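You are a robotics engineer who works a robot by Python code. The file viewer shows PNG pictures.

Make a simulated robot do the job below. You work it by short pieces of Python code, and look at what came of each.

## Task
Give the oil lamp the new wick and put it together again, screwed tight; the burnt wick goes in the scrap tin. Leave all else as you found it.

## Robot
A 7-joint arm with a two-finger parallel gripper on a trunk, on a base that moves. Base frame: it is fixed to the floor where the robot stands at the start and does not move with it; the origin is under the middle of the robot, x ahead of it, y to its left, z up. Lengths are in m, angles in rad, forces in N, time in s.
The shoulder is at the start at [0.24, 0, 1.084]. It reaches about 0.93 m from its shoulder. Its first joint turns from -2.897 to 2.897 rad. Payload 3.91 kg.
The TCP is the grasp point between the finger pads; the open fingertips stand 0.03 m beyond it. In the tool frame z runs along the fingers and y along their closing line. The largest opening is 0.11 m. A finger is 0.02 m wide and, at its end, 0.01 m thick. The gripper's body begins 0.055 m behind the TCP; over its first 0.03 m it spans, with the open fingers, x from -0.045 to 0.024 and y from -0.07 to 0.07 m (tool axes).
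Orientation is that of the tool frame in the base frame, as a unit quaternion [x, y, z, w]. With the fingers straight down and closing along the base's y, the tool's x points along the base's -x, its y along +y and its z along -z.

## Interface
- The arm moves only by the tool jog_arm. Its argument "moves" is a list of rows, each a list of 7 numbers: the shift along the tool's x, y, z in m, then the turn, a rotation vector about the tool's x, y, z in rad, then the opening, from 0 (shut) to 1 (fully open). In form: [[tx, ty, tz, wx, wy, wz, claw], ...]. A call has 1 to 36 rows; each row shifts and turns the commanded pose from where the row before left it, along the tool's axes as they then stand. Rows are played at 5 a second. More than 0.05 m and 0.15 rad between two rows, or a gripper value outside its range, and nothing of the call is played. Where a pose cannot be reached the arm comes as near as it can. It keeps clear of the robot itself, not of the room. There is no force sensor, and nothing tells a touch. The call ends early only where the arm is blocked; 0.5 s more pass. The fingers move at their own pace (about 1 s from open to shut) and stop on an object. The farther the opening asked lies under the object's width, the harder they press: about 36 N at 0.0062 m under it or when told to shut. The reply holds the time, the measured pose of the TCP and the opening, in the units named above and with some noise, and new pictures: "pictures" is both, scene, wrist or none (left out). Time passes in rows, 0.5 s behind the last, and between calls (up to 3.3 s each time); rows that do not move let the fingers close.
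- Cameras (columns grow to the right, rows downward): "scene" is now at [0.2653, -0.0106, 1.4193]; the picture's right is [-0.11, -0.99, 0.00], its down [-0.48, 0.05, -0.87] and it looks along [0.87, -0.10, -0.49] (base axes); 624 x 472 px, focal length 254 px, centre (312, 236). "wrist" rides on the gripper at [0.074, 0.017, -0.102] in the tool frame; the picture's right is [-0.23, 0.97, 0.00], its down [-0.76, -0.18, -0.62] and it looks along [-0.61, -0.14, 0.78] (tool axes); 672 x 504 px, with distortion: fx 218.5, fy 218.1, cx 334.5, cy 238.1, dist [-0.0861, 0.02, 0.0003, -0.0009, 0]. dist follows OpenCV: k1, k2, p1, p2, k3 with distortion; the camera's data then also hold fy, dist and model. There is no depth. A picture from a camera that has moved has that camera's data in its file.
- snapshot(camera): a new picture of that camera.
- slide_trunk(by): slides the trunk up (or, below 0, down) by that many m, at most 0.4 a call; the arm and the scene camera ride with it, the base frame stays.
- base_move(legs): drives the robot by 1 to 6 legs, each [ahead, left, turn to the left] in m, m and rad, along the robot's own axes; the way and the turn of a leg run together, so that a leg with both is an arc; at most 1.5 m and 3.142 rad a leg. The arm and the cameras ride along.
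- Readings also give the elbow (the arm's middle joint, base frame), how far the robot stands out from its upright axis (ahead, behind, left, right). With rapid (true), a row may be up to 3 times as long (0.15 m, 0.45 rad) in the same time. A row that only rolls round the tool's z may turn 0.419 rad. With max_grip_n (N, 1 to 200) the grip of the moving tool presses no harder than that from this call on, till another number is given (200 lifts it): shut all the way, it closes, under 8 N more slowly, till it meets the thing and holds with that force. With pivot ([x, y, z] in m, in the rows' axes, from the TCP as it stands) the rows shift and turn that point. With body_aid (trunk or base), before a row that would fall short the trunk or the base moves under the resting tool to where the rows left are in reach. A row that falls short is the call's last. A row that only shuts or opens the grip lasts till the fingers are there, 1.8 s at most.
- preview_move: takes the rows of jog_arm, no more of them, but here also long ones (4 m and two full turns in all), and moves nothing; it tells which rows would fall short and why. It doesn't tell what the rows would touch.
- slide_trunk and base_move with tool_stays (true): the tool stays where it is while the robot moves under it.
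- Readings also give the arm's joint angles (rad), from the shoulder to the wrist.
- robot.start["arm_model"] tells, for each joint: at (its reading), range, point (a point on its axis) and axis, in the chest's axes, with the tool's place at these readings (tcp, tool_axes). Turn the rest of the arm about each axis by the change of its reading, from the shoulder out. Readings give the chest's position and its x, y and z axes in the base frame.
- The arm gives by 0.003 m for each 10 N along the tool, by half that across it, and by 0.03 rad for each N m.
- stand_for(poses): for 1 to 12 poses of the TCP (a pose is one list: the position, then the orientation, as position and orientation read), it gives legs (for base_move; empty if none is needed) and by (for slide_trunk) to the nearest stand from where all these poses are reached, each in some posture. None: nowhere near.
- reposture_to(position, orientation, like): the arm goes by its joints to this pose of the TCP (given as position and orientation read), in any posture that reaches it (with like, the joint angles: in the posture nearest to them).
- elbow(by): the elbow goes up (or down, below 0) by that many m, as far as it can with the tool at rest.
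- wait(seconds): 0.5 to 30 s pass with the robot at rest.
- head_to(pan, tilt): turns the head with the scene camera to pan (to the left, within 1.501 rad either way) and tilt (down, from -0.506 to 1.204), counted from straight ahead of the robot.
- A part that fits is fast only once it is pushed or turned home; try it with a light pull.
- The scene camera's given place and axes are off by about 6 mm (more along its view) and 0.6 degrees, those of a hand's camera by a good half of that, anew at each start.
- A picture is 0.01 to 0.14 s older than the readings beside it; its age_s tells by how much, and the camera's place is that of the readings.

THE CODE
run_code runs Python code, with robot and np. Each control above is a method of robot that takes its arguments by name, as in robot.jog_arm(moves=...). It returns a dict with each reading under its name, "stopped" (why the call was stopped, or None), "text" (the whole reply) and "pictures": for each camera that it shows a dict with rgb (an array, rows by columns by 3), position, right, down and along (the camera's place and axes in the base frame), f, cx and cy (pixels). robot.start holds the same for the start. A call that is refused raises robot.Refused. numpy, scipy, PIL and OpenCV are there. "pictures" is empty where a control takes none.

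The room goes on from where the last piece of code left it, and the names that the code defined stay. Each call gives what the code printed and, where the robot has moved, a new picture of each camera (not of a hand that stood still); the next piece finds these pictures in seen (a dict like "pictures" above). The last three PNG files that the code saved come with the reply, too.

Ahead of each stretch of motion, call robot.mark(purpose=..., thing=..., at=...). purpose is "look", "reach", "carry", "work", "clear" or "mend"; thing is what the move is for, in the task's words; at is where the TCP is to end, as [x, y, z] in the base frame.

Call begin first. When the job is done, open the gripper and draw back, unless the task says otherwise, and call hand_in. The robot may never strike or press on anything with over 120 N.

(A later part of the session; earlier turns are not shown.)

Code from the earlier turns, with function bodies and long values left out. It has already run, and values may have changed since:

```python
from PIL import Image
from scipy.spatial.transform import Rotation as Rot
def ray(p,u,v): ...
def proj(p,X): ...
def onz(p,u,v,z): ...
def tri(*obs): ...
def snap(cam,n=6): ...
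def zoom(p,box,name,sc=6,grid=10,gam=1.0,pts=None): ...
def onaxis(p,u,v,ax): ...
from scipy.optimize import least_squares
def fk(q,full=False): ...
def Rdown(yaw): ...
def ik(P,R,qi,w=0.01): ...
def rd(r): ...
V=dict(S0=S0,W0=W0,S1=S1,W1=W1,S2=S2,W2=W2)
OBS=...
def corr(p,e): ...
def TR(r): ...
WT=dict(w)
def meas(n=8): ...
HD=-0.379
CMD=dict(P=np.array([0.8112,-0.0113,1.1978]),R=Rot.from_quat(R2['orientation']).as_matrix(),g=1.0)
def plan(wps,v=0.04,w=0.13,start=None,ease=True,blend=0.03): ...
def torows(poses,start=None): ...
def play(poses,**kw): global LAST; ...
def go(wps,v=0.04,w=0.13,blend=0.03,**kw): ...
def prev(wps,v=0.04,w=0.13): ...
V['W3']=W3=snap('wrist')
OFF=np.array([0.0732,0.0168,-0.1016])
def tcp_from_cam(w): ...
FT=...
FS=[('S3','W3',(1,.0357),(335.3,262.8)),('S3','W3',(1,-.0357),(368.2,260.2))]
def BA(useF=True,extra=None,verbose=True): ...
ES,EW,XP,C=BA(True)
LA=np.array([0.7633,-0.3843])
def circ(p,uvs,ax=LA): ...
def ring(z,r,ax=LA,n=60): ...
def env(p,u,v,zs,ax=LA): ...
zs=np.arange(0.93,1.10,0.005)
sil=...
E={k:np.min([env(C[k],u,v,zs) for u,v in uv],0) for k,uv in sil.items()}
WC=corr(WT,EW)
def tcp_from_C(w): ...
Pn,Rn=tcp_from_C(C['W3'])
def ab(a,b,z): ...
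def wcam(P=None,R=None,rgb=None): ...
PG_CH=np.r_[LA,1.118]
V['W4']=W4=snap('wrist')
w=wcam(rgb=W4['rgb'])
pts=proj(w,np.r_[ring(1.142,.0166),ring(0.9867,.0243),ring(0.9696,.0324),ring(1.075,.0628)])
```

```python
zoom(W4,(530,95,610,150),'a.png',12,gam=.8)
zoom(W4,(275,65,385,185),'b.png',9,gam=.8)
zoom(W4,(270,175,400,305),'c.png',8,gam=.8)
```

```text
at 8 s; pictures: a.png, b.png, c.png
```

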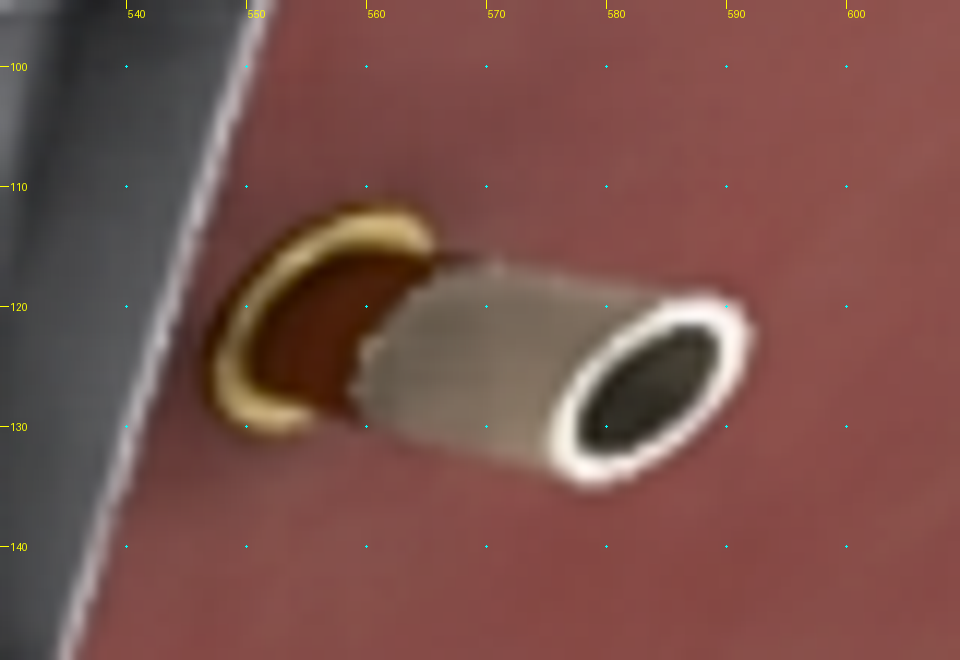

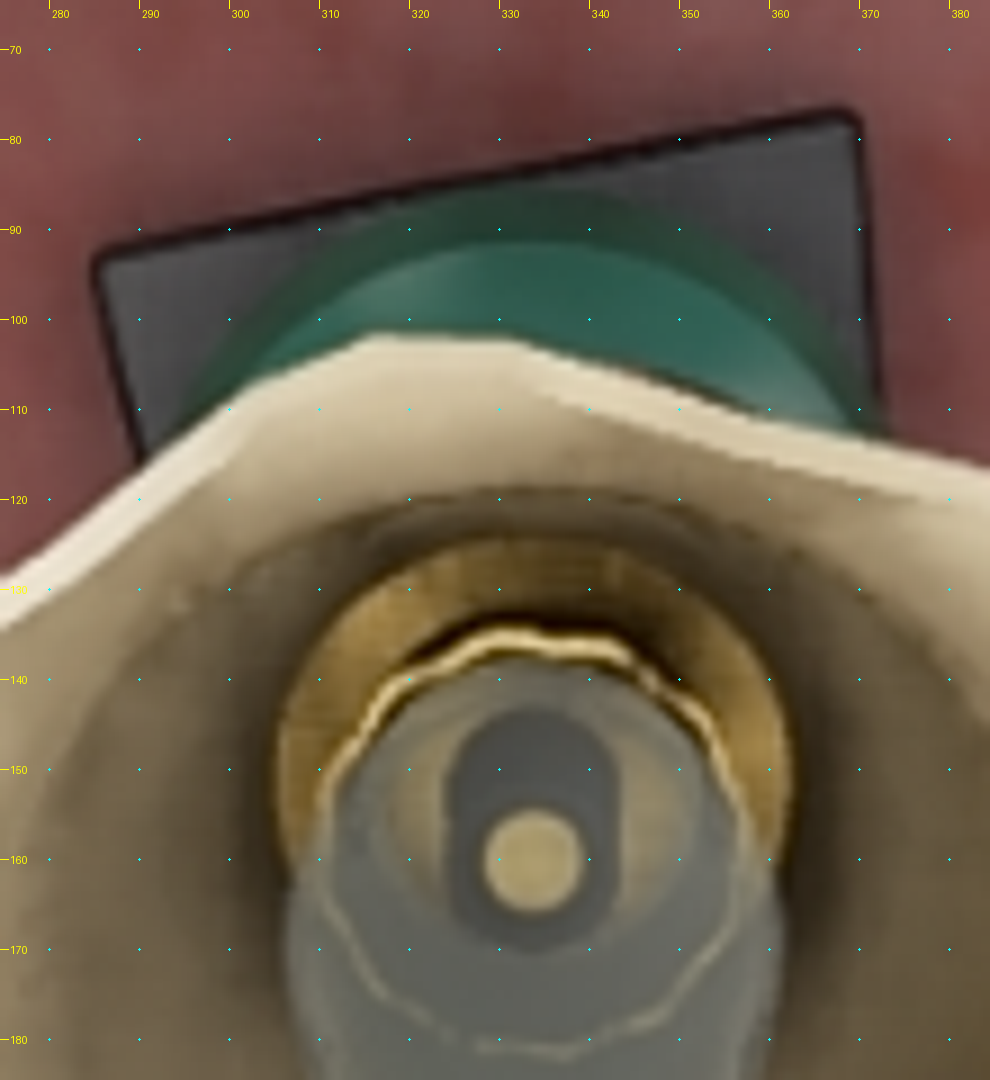

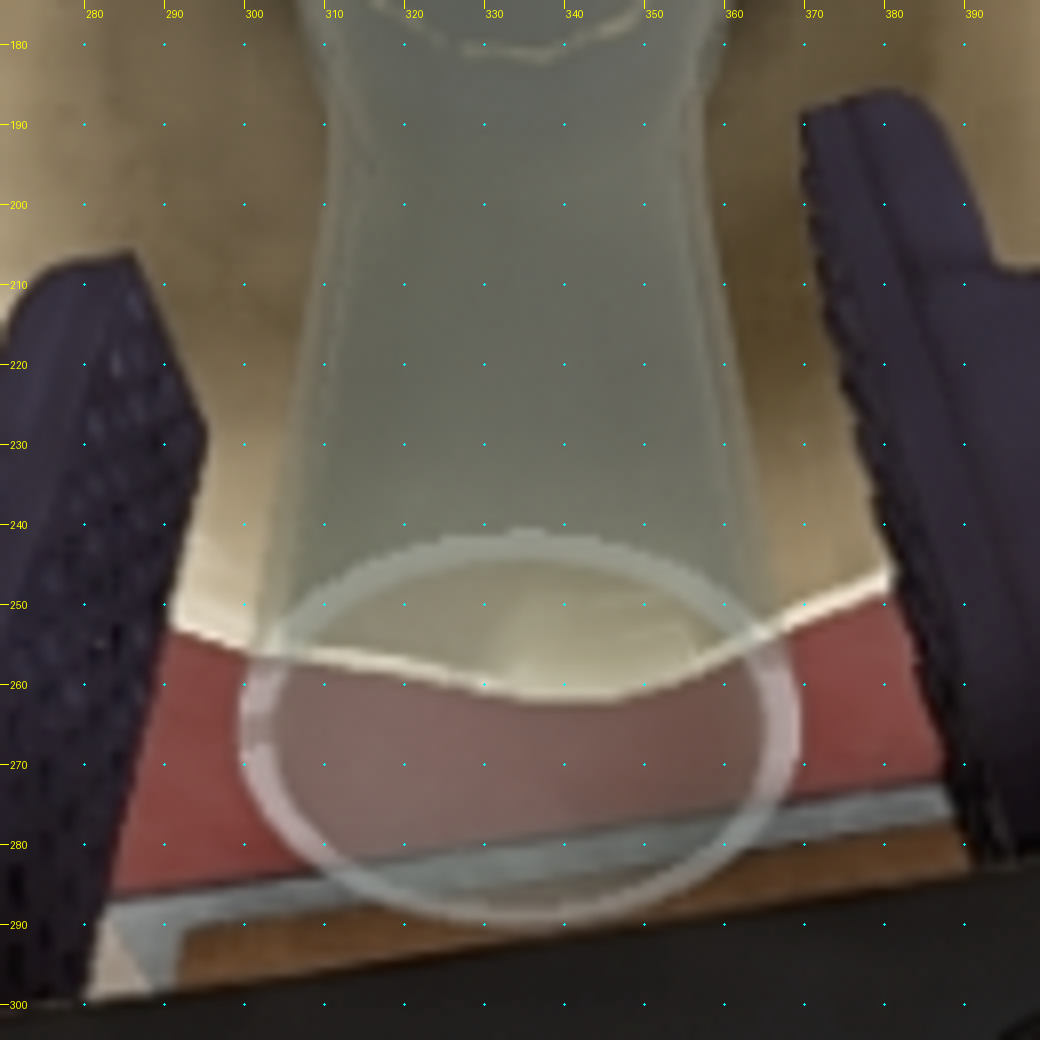

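```python
OBS['p1']['W4']=(285.4,93.8);OBS['p2']['W4']=(369.3,77.8);OBS['wt']['W4']=(583.6,127);OBS['wb']['W4']=(556.8,121.2)
# perspective-true centre of the chimney top from its outline
def ringfit(p,uvs,z):
    X=np.array([onz(p,u,v,z) for u,v in uvs])
    s=least_squares(lambda x:np.linalg.norm(X[:,:2]-x[:2],axis=1)-x[2],[*X[:,:2].mean(0),.02]);return s.x,np.abs(s.fun).max()
w=corr(W4,EW);ch4=[(299.4,265),(369.6,265),(335,240.7),(335,290.2),(309,282.5),(360,282.5),(310,248),(359,247.5)]
x,e=ringfit(w,ch4,1.141);print(x,e);OBS['ct']['W4']=tuple(proj(w,[x[0],x[1],1.141])[0])
w=corr(W3,EW);x,e=ringfit(w,[(311.5,182),(354,183),(332,163.4),(332,202.6)],1.141);print(x,e);OBS['ct']['W3']=tuple(proj(w,[x[0],x[1],1.141])[0])
OBS['sp']=dict(W3=(333.2,136.6),W4=(333.8,160.1))
FT+=[((1,-.0264),(286,205.8)),((-1,-.0264),(295.5,228.5)),((1,.0264),(369.5,188.7))]
ex=lambda D:(D['sp'][:2]-(D['p1']+D['p3'])[:2]/2)/.0007
ES,EW,XP,C=BA(True,ex);WC=corr(WT,EW)
Pn,Rn=tcp_from_C(C['W4']);print(Pn,Rot.from_matrix(Rn@CMD['R'].T).as_rotvec(),'chimney top in tool',Rn.T@(XP['ct']-Pn),'sp',Rn.T@(XP['sp']-Pn))
```

```text
[ 0.76466903 -0.38470289  0.01701874] 9.67947773772293e-05
[ 0.76441135 -0.38421085  0.01680672] 6.206130529431975e-05
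cost 28.897163068216617 es [ 0.0008  0.0026 -0.0075 -0.0152  0.0075  0.0014] ew [ 0.0026 -0.0021  0.0035  0.0028  0.004   0.0004] [0.0003 0.0013 0.0019 0.0024 0.0018 0.0014] [-0.0005 -0.0031  0.0008]
p1 [ 0.6805 -0.414   0.8365] [0.001  0.0008 0.0025] {'S0': [-0.7, -0.2], 'W0': [-0.1, 0.2], 'S1': [-0.1, -0.3], 'W1': [0.1, 0.1], 'S2': [-0.2, 0.0], 'W2': [-0.0, -0.2], 'W3': [-0.4, 0.0], 'W4': [-0.3, -0.2]}
p2 [ 0.7348 -0.301   0.8366] [0.001  0.0007 0.0025] {'S0': [0.3, -0.2], 'W0': [-0.1, -0.2], 'S1': [0.3, -0.1], 'W1': [-0.2, -0.2], 'S2': [0.1, 0.0], 'W2': [-0.1, -0.1], 'W3': [0.5, 0.0], 'W4': [0.3, 0.2]}
p3 [ 0.8466 -0.3547  0.8368] [0.0012 0.001  0.0025] {'S0': [0.4, 0.1], 'W0': [0.0, 0.3], 'S1': [0.2, 0.3], 'W1': [0.4, -0.2], 'S2': [0.7, 0.2], 'W2': [0.8, -0.1]}
wt [ 0.9621 -0.0588  0.8751] [0.0012 0.0008 0.0025] {'S0': [-0.1, 0.1], 'W1': [-0.1, -0.0], 'S1': [-0.1, -0.1], 'S2': [-0.0, 0.3], 'W2': [-0.2, 0.1], 'W3': [0.3, -0.0], 'W4': [-0.1, 0.0]}
wb [ 0.9621 -0.0588  0.8267] [0.0012 0.0008 0.0025] {'S0': [-0.0, 0.1], 'W0': [0.4, 0.1], 'W1': [-0.1, 0.2], 'S1': [-0.1, 0.0], 'S2': [-0.1, -0.3], 'W2': [-0.2, -0.4], 'W3': [-0.1, 0.1], 'W4': [-0.0, 0.0]}
ct [ 0.764  -0.3842  1.1413] [0.0008 0.0006 0.0023] {'S0': [0.3, -0.4], 'S1': [-0.1, 0.3], 'S2': [-0.2, -0.2], 'W2': [0.1, 0.2], 'W3': [-0.2, -0.1], 'W4': [0.0, -0.1]}
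lab1 [ 0.8814 -0.106   0.8494] [0.0014 0.0009 0.0027] {'S0': [0.2, 0.3], 'S1': [-0.2, -0.2], 'W1': [-0.0, -0.1], 'S2': [-0.0, -0.1]}
lab2 [ 0.851  -0.1815  0.8494] [0.0013 0.001  0.0027] {'S0': [-0.1, 0.5], 'S1': [-0.0, 0.0], 'W1': [-0.2, 0.4], 'S2': [-0.3, 0.0]}
tc [0.756  0.2359 0.8183] [0.003  0.0011 0.0048] {'S0': [0.0, -0.1], 'W0': [0.0, -0.1]}
sp [ 0.7637 -0.3842  0.9867] [0.0012 0.0008 0.0038] {'W3': [-0.1, 0.0], 'W4': [0.0, -0.0]}
[ 0.76079769 -0.38535678  1.11731453] [ 0.00101157 -0.00177425 -0.00023416] chimney top in tool [-0.00256597  0.00228113 -0.0240174 ] sp [-0.00208805  0.00197451  0.1306278 ]
at 8 s; pictures: none, as the robot has not moved
```

```python
LA=np.array([0.7638,-0.3842])
CMD['P']=Pn.copy()
PG_CH=np.r_[LA,1.1173]
R0=CMD['R'].copy()
r=play([(PG_CH,R0,0.40),(PG_CH,R0,0.0)],max_grip_n=15)
W5=snap('wrist');print(tcp_from_cam(W5)[0]-CMD['P'])
w=wcam(rgb=W5['rgb'])
pts=proj(w,np.r_[ring(1.1413,.0168,LA),ring(0.9867,.0243,LA),ring(0.9696,.0324,LA),ring(1.075,.0628,LA),[XP['p1'],XP['p2']]])
zoom(w,(230,60,440,310),'a.png',5,gam=.8,pts=pts,grid=20)
```

```text
t 9.4 pos [ 0.7652 -0.3838  1.1181] err mm [1.4 0.4 0.8] rot err [ 0.     0.    -0.003] gap 0.035 q [-0.654, 1.929, 1.422, 1.81, -1.955, -1.623, -1.19] chest [0.3082, -0.0451, 1.1612] stopped None
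[-3.29054862e-05  5.78884081e-05  4.89159394e-04]
at 9 s; pictures: scene, wrist, a.png
```

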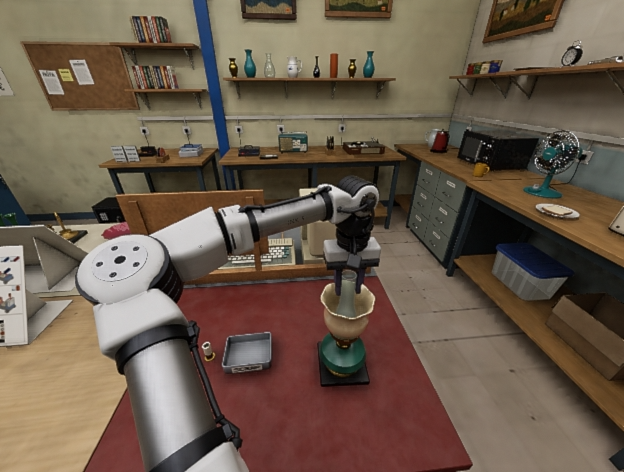

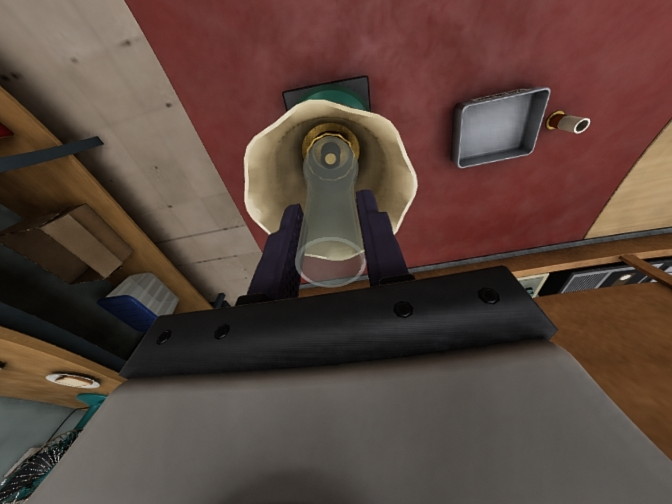

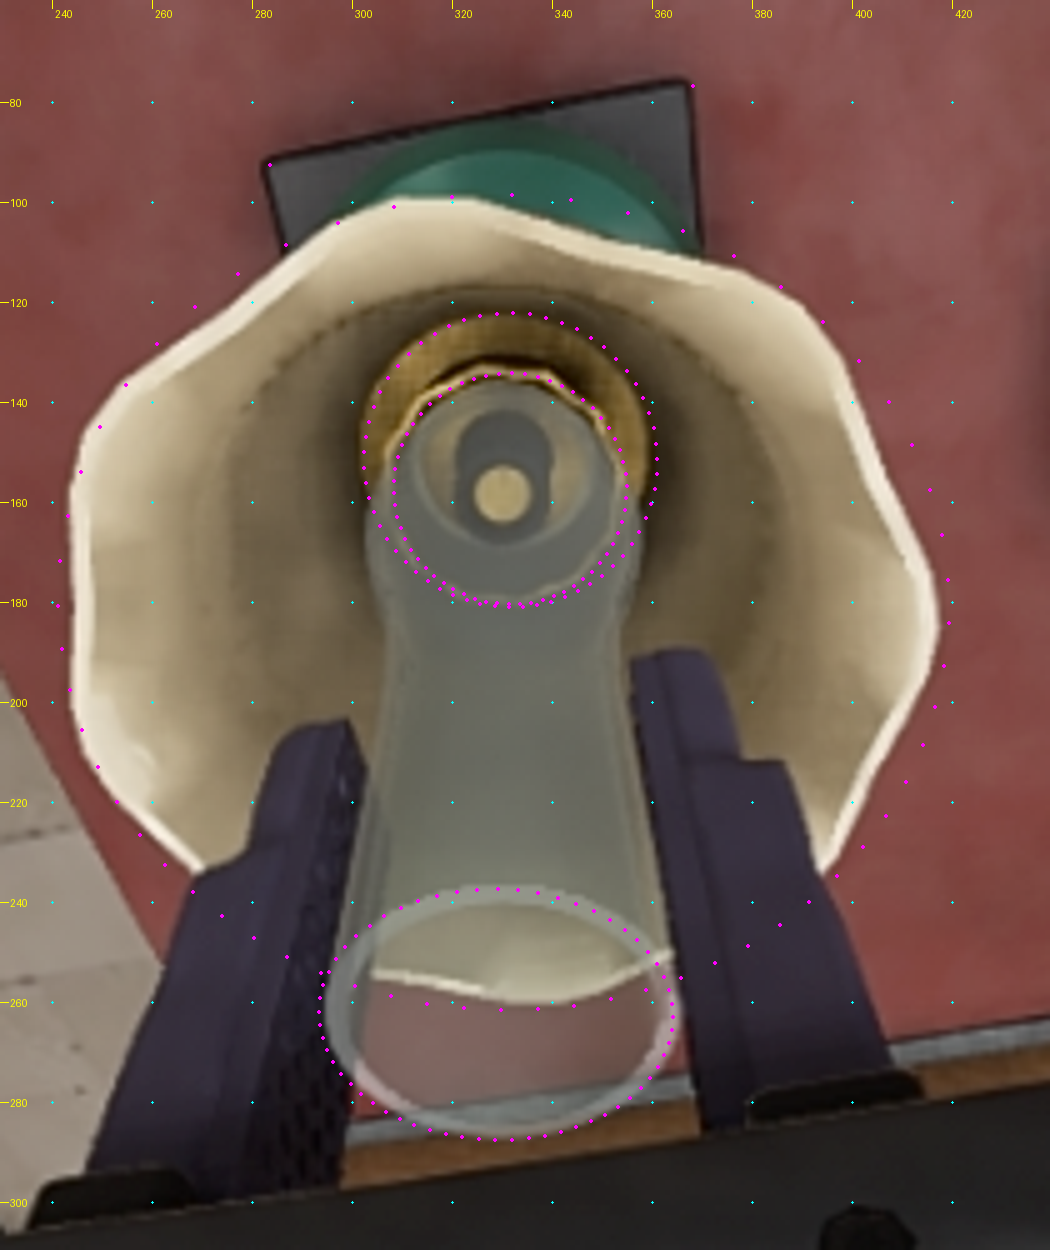

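```python
robot.mark(purpose='carry',thing='lamp chimney',at=[*LA,1.25])
r=go([(np.r_[LA,1.155],None,0)],v=0.01)
W6=snap('wrist');S6=snap('scene');print(tcp_from_cam(W6)[0]-CMD['P'])
w=wcam(rgb=W6['rgb'])
pts=proj(w,np.r_[ring(1.1413+CMD['P'][2]-1.1173,.0168,LA),ring(0.9867,.0243,LA),[XP['p1'],XP['p2']]])
zoom(w,(230,60,440,310),'a.png',5,gam=.8,pts=pts,grid=20)
```

```text
t 10.7 pos [ 0.766  -0.3836  1.1547] err mm [ 2.2  0.6 -0.3] rot err [ 0.     0.    -0.003] gap 0.035 q [-0.649, 1.962, 1.365, 1.758, -1.995, -1.686, -1.171] chest [0.3083, -0.0452, 1.1612] stopped None
[7.4552601e-04 2.4813677e-03 6.6177624e-05]
at 11 s; pictures: scene, wrist, a.png
```

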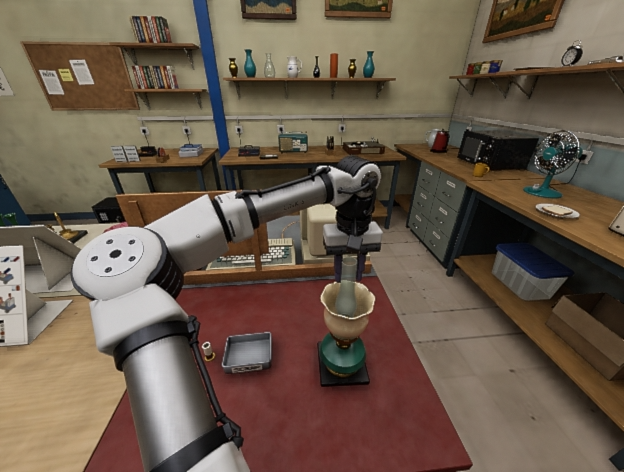

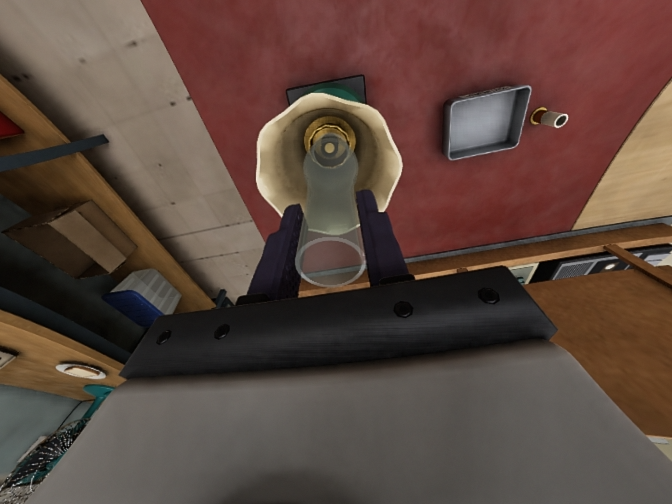

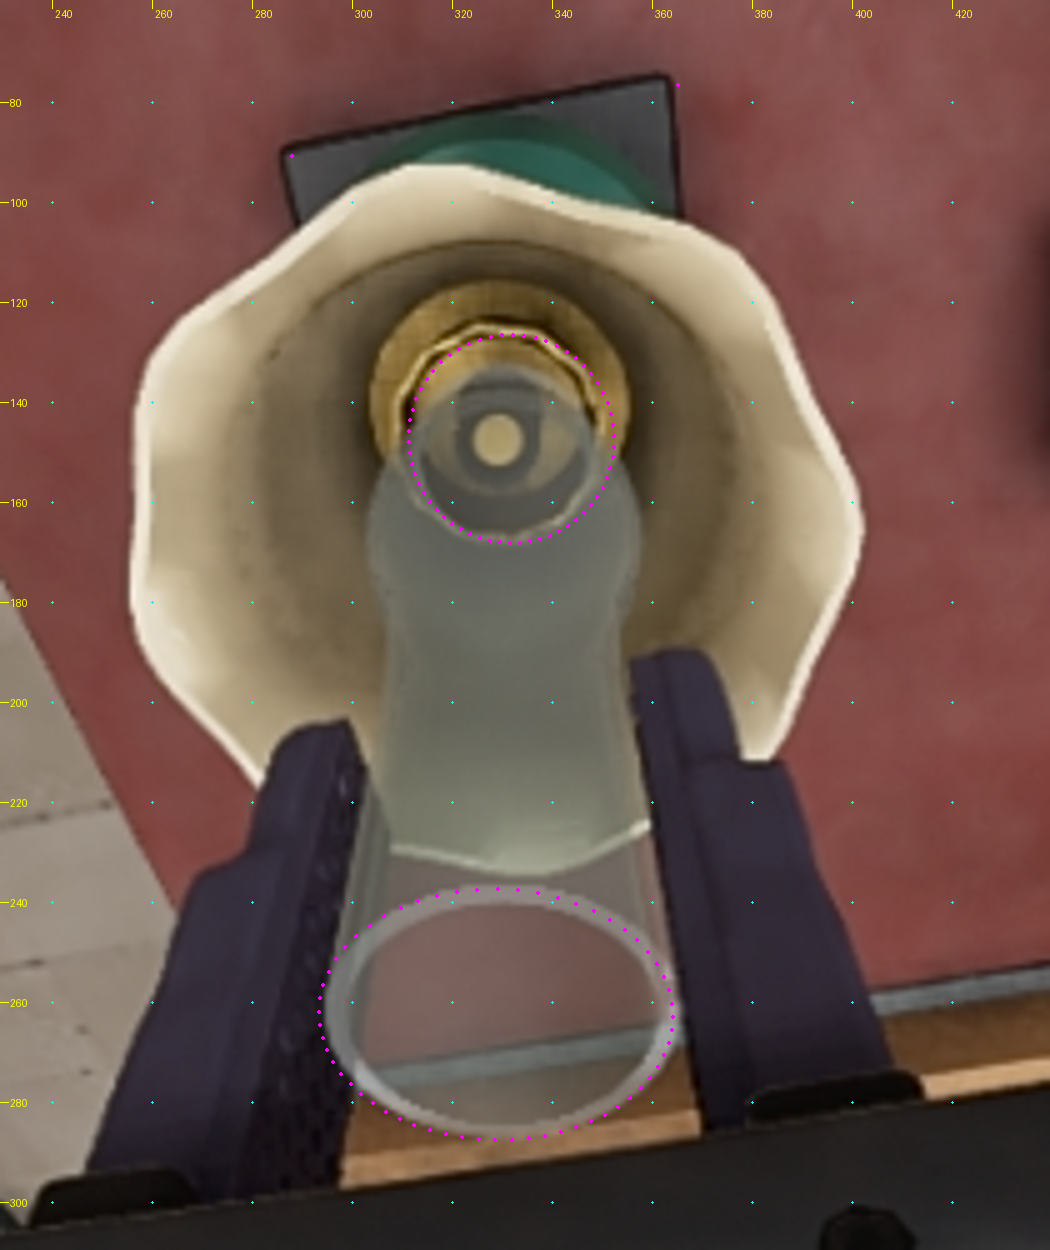

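```python
ZT=0.825
PK_CH=ab(0.555,-0.265,0)[:2]
mid=LA+(PK_CH-LA)*0.8
wps=[(np.r_[LA,1.255],None,0),(np.r_[mid,1.25],None,0),(np.r_[PK_CH,1.17],None,0),(np.r_[PK_CH,1.0],None,0)]
prev(wps,v=0.035)
robot.mark(purpose='carry',thing='lamp chimney',at=[*PK_CH,0.98])
r=go(wps,v=0.035)
W7=snap('wrist');S7=snap('scene');print(tcp_from_cam(W7)[0]-CMD['P'])
zoom(S7,(300,270,470,440),'a.png',7,gam=.7)
zoom(W7,(250,70,420,300),'b.png',5,gam=.7)
```

```text
every row is in reach
t 14.3 pos [ 0.5922 -0.4394  0.9993] err mm [ 0.2  1.1 -0.7] rot err [ 0.     0.002 -0.003] gap 0.035 q [-0.382, 1.747, 1.543, 2.14, -1.737, -1.497, -1.751] chest [0.3083, -0.0451, 1.1611] stopped None
[-0.00019603  0.00131949  0.00014597]
at 14 s; pictures: scene, wrist, a.png, b.png
```

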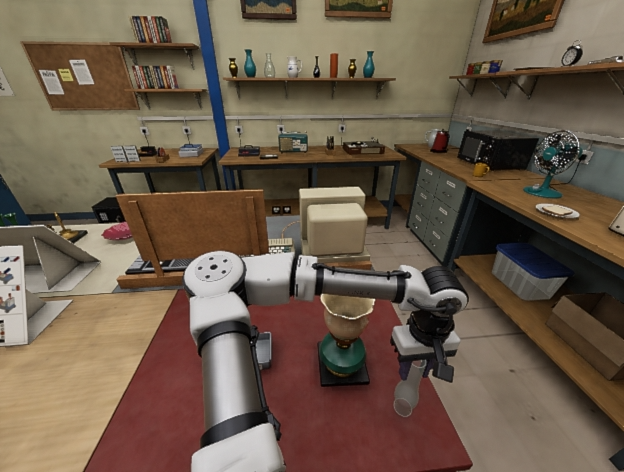

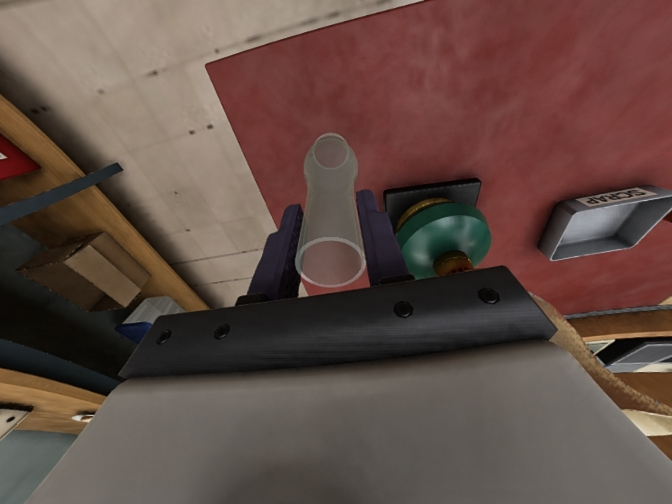

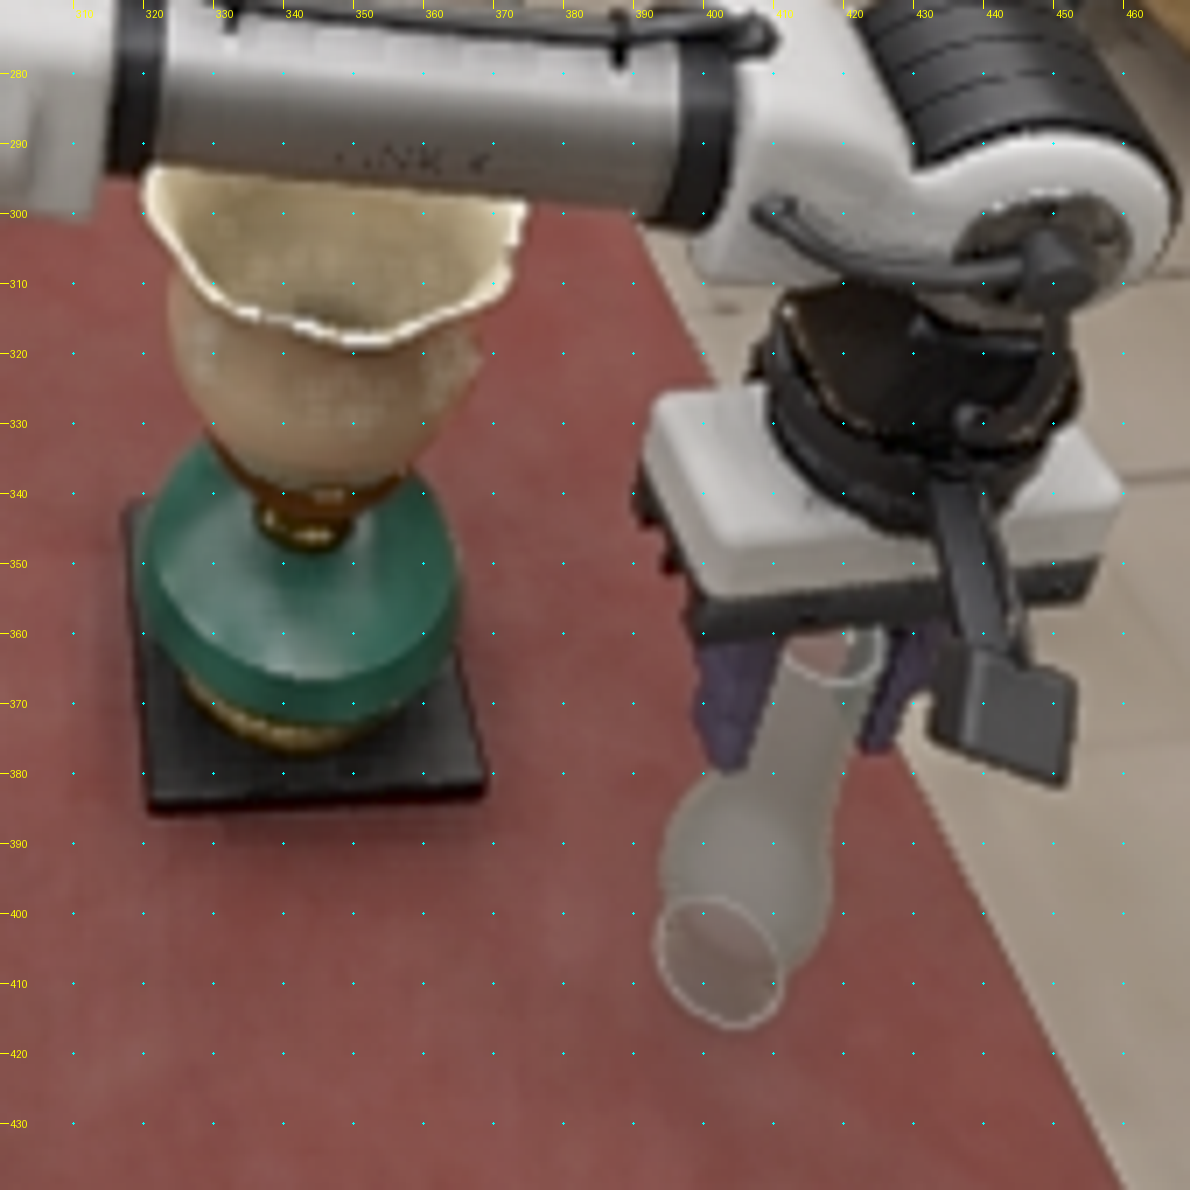

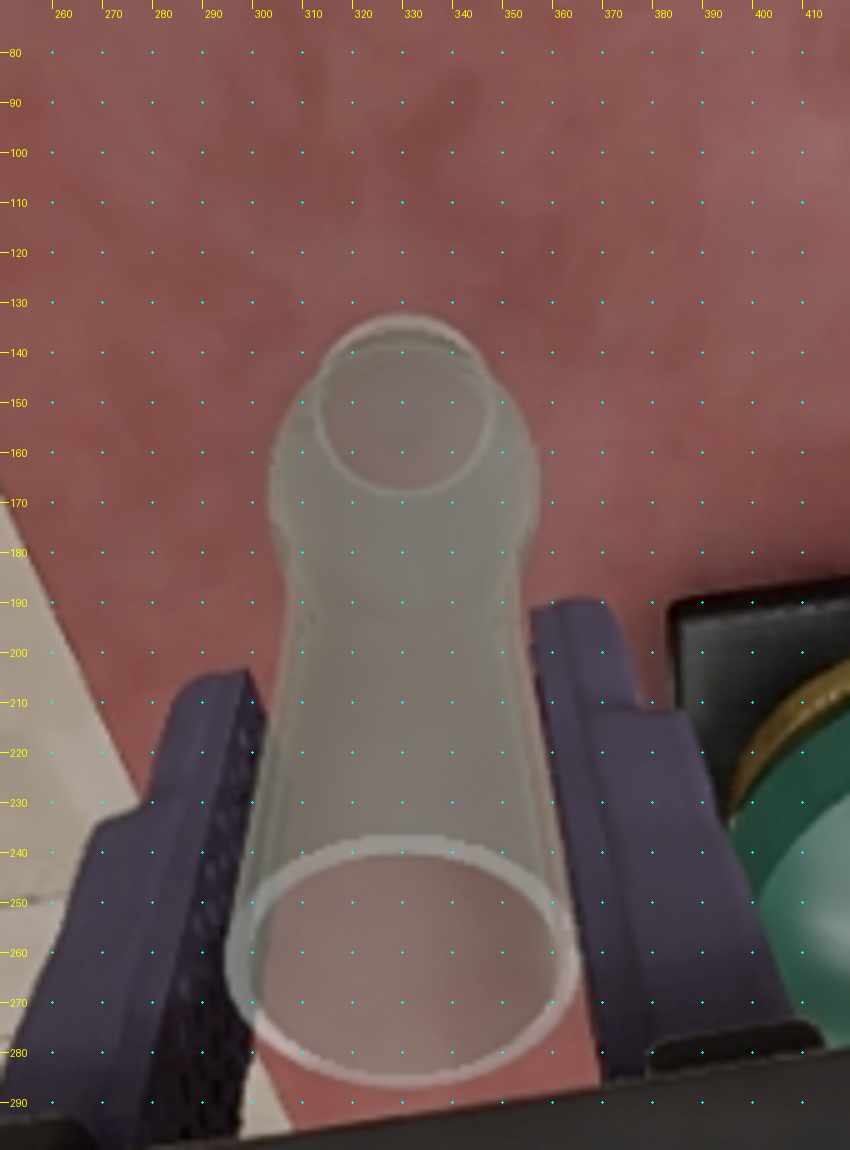

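```python
zoom(W7,(375,165,495,285),'a.png',9,gam=.6)
zoom(W7,(190,45,250,95),'b.png',12,gam=.8)
zoom(S7,(440,440,490,472),'c.png',16,gam=.8)
```

```text
at 14 s; pictures: a.png, b.png, c.png
```

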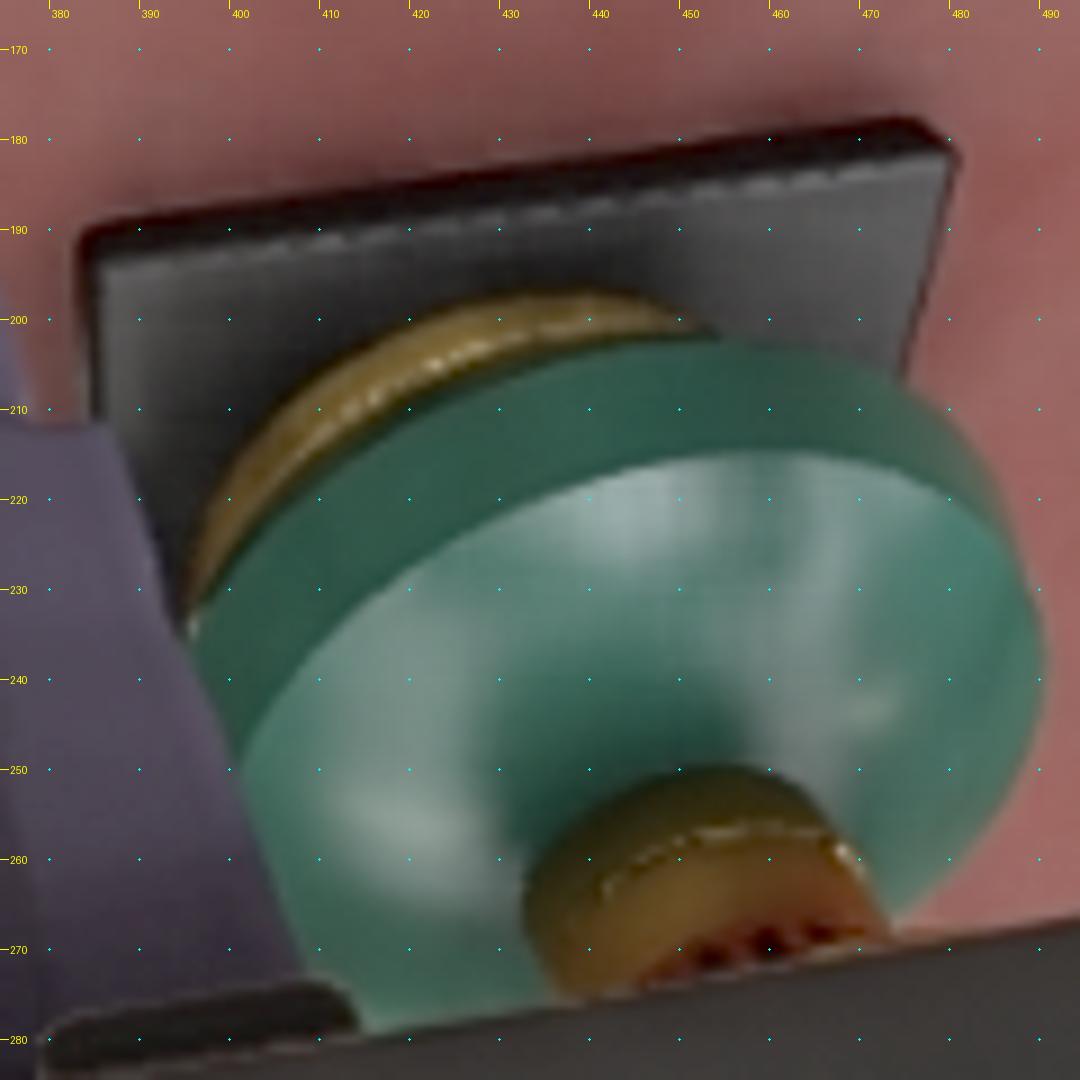

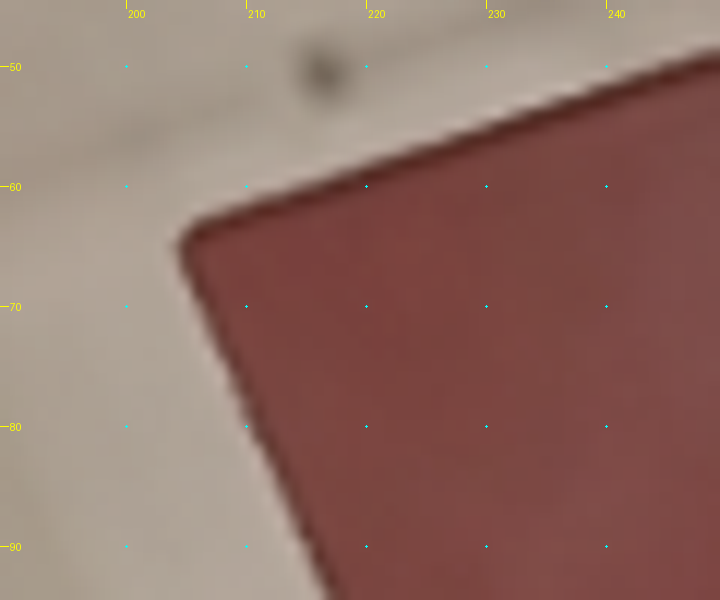

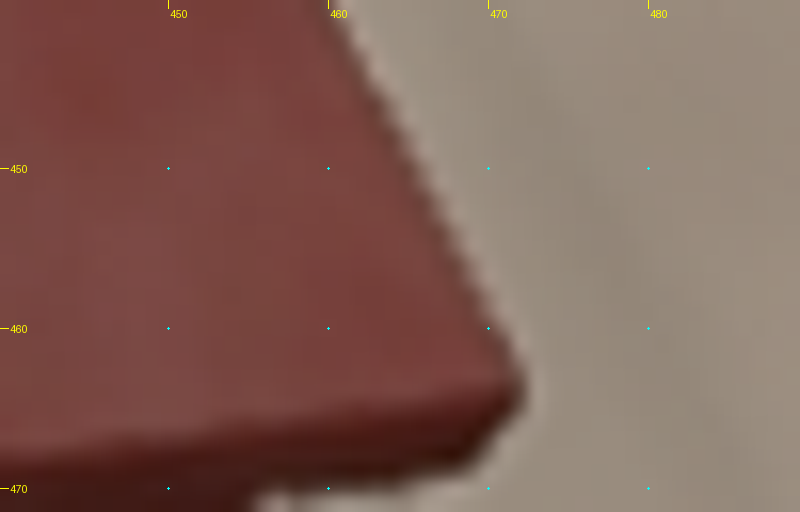

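```python
V['W7']=W7;V['S7']=S7
OBS['p1']['W7']=(384.8,193.5);OBS['p2']['W7']=(481,181.3)
OBS['p1']['S7']=(368.8,380.7);OBS['p2']['S7']=(320.6,383.2)
OBS['p1b']=dict(W7=(383,190),S0=(438.8,337.8),W0=(90.5,233.5),S1=(371.8,366),W1=(139,194.6),S7=(368.3,383.5))
OBS['p2b']=dict(W7=(476,177.3),S1=(321,368),W1=(191.5,184.6),S7=(320.8,386))
OBS['tr']=dict(W7=(204.3,64.3),S7=(472.4,463))
OBS['cb']=dict(W7=(330.3,150.9),S7=(402.3,407))
def ex(D): return np.r_[(D['sp'][:2]-(D['p1']+D['p3'])[:2]/2)/.0007,(D['p1b']-D['p1'])[:2]/.001,(D['p2b']-D['p2'])[:2]/.001,(D['p1b'][2]-D['p2b'][2])/.0005,(D['p1b'][2]-D['tr'][2])/.001]
ES,EW,XP,C=BA(True,ex);WC=corr(WT,EW)
Pn,Rn=tcp_from_C(C['W7']);print(Pn,Rot.from_matrix(Rn@CMD['R'].T).as_rotvec(),'chimney foot in tool',Rn.T@(XP['cb']-Pn))
print(ringfit(C['W7'],[(312.3,151),(348.5,151),(330,132.3),(330.5,169.3)],XP['cb'][2]))
```

```text
cost 39.899477566051935 es [ 0.0013  0.0029 -0.0074 -0.0149  0.0067  0.0023] ew [ 0.0026 -0.002   0.0034  0.0032  0.0039  0.0007] [0.0003 0.0013 0.0019 0.0022 0.0015 0.0012] [-0.0005 -0.0031  0.0008]
p1 [ 0.6801 -0.4142  0.8362] [0.0009 0.0007 0.0024] {'S0': [-0.4, -0.2], 'W0': [-0.2, 0.2], 'S1': [0.1, -0.3], 'W1': [-0.1, -0.0], 'S2': [-0.0, 0.1], 'W2': [-0.1, -0.2], 'W3': [-0.5, 0.1], 'W4': [-0.5, -0.1], 'W7': [0.7, 0.3], 'S7': [0.0, 0.2]}
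p2 [ 0.7346 -0.3005  0.8365] [0.0009 0.0007 0.0024] {'S0': [0.3, -0.3], 'W0': [0.1, -0.2], 'S1': [0.2, 0.0], 'W1': [-0.2, -0.4], 'S2': [0.1, 0.1], 'W2': [-0.0, -0.1], 'W3': [0.7, -0.0], 'W4': [0.5, 0.1], 'W7': [-0.5, 0.1], 'S7': [0.2, 0.0]}
p3 [ 0.8465 -0.3545  0.8366] [0.0011 0.0009 0.0024] {'S0': [0.5, -0.0], 'W0': [0.1, 0.3], 'S1': [0.2, 0.3], 'W1': [0.3, -0.2], 'S2': [0.7, 0.2], 'W2': [0.8, -0.1]}
wt [ 0.962  -0.0586  0.8752] [0.0011 0.0008 0.0024] {'S0': [-0.1, 0.1], 'W1': [-0.1, -0.1], 'S1': [-0.1, -0.1], 'S2': [-0.1, 0.3], 'W2': [-0.2, 0.1], 'W3': [0.3, -0.0], 'W4': [-0.1, 0.0]}
wb [ 0.962  -0.0586  0.8267] [0.0011 0.0008 0.0025] {'S0': [0.0, 0.1], 'W0': [0.4, 0.2], 'W1': [-0.2, 0.2], 'S1': [-0.1, 0.0], 'S2': [-0.1, -0.3], 'W2': [-0.2, -0.4], 'W3': [-0.1, 0.1], 'W4': [-0.0, 0.1]}
ct [ 0.7639 -0.3843  1.1412] [0.0007 0.0006 0.0023] {'S0': [0.3, -0.5], 'S1': [-0.1, 0.2], 'S2': [-0.3, -0.3], 'W2': [0.2, 0.2], 'W3': [-0.2, -0.1], 'W4': [0.0, -0.2]}
lab1 [ 0.8815 -0.1059  0.8491] [0.0013 0.0009 0.0026] {'S0': [0.2, 0.3], 'S1': [-0.2, -0.2], 'W1': [-0.0, -0.1], 'S2': [-0.0, -0.1]}
lab2 [ 0.851  -0.1814  0.8491] [0.0012 0.001  0.0026] {'S0': [-0.0, 0.5], 'S1': [-0.1, 0.0], 'W1': [-0.2, 0.4], 'S2': [-0.3, -0.0]}
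tc [0.7557 0.2359 0.8188] [0.0029 0.001  0.0047] {'S0': [0.0, -0.1], 'W0': [0.0, -0.1]}
sp [ 0.7635 -0.3841  0.9866] [0.0011 0.0008 0.0037] {'W3': [-0.2, 0.0], 'W4': [0.0, -0.0]}
p1b [ 0.6794 -0.4149  0.8246] [0.0009 0.0008 0.0024] {'W7': [0.3, -0.2], 'S0': [-0.4, 0.3], 'W0': [-0.2, -0.1], 'S1': [0.1, -0.3], 'W1': [0.3, 0.4], 'S7': [0.4, 0.0]}
p2b [ 0.7342 -0.3003  0.8246] [0.001  0.0007 0.0024] {'W7': [-0.0, 0.2], 'S1': [0.1, 0.1], 'W1': [0.1, -0.0], 'S7': [-0.1, 0.0]}
tr [ 0.4477 -0.4972  0.8243] [0.001  0.0009 0.0026] {'W7': [-0.2, -0.0], 'S7': [-0.4, -0.0]}
cb [ 0.5912 -0.441   0.8419] [0.0012 0.0012 0.0044] {'W7': [-0.1, -0.1], 'S7': [-0.2, -0.2]}
[ 0.59198439 -0.43937728  1.00038154] [-0.00109142 -0.0019573  -0.00258581] chimney foot in tool [ 0.0004455  -0.00170756  0.15848498]
(array([ 0.59220403, -0.44132741,  0.02097857]), np.float64(0.00018594362727889988))
at 14 s; pictures: none, as the robot has not moved
```

```python
ZT=0.8245
r=go([(np.r_[PK_CH,0.986],None,0),(np.r_[PK_CH,0.9808],None,0)],v=[0.008,0.003])
W8=snap('wrist');S8=snap('scene');print(tcp_from_cam(W8)[0]-CMD['P'])
zoom(S8,(360,340,470,440),'a.png',8,gam=.7)
a=np.hstack([W7['rgb'][110:300,280:380],W8['rgb'][110:300,280:380]])
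Image.fromarray(a).resize((1000,950),Image.BICUBIC).save('b.png')
from scipy.ndimage import map_coordinates
def samp(p,X,ch=None):
    uv=proj(p,X);im=p['rgb'].astype(float)
    return np.stack([map_coordinates(im[...,c],[uv[:,1],uv[:,0]],order=1) for c in range(3)],1)
def polar(p,ax,z,r0,r1,nr=200,nt=720):
    t=np.linspace(-np.pi,np.pi,nt,endpoint=False);rr=np.linspace(r0,r1,nr)
    X=np.stack([ax[0]+np.outer(rr,np.cos(t)),ax[1]+np.outer(rr,np.sin(t)),np.full((nr,nt),z)],-1).reshape(-1,3)
    return samp(p,X).reshape(nr,nt,3),rr,t
im,rr,t=polar(C['W4'],LA,1.074,.045,.07)
im3,rr,t=polar(C['W3'],LA,1.074,.045,.07)
Image.fromarray(np.vstack([im,im3]).astype(np.uint8)).resize((1440,800)).save('c.png')
g=np.gradient(im3[...,1],axis=0);re=rr[np.argmin(g[60:],0)+60]
print([(int(round(np.degrees(t[i]))),round(re[i]*1000,1)) for i in range(0,720,10)])
```

```text
t 15.7 pos [ 0.593  -0.4381  0.9795] err mm [ 1.   2.4 -1.3] rot err [ 0.     0.    -0.001] gap 0.035 q [-0.38, 1.721, 1.583, 2.147, -1.691, -1.478, -1.758] chest [0.3083, -0.0452, 1.1611] stopped None
[-0.0001585   0.00309194 -0.0013442 ]
[(-180, np.float64(60.5)), (-175, np.float64(60.7)), (-170, np.float64(62.2)), (-165, np.float64(63.0)), (-160, np.float64(63.1)), (-155, np.float64(63.3)), (-150, np.float64(62.0)), (-145, np.float64(60.5)), (-140, np.float64(60.2)), (-135, np.float64(60.2)), (-130, np.float64(61.0)), (-125, np.float64(62.0)), (-120, np.float64(63.1)), (-115, np.float64(63.6)), (-110, np.float64(63.0)), (-105, np.float64(61.1)), (-100, np.float64(60.6)), (-95, np.float64(59.9)), (-90, np.float64(59.8)), (-85, np.float64(61.0)), (-80, np.float64(62.3)), (-75, np.float64(63.0)), (-70, np.float64(63.6)), (-65, np.float64(63.2)), (-60, np.float64(60.7)), (-55, np.float64(60.1)), (-50, np.float64(59.8)),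 (-45, np.float64(60.1)), (-40, np.float64(60.7)), (-35, np.float64(62.0)), (-30, np.float64(62.1)), (-25, np.float64(63.1)), (-20, np.float64(62.6)), (-15, np.float64(61.3)), (-10, np.float64(60.6)), (-5, np.float64(60.2)), (0, np.float64(60.3)), (5, np.float64(61.1)), (10, np.float64(62.2)), (15, np.float64(62.6)), (20, np.float64(63.5)), (25, np.float64(62.7)), (30, np.float64(62.0)), (35, np.float64(61.1)), (40, np.float64(60.2)), (45, np.float64(60.2)), (50, np.float64(61.2)), (55, np.float64(62.3)), (60, np.float64(63.5)), (65, np.float64(63.7)), (70, np.float64(63.1)), (75, np.float64(62.0)), (80, np.float64(60.5)), (85, np.float64(60.3)), (90, np.float64(60.3)), (95, np.float64(61.2)), (100, np.float64(62.6)), (105, np.float64(63.1)), (110, np.float64(63.8)), (115, np.float64(63.1)), (120, np.float64(62.0)), (125, np.float64(60.8)), (130, np.float64(60.2)), (135, np.float64(60.1)), (140, np.float64(61.3)), (145, np.float64(62.2)), (150, np.float64(63.2)), (155, np.float64(63.5)), (160, np.float64(62.8)), (165, np.float64(62.1)), (170, np.float64(60.8)), (175, np.float64(59.9))]
at 16 s; pictures: scene, wrist, a.png, b.png, c.png
```

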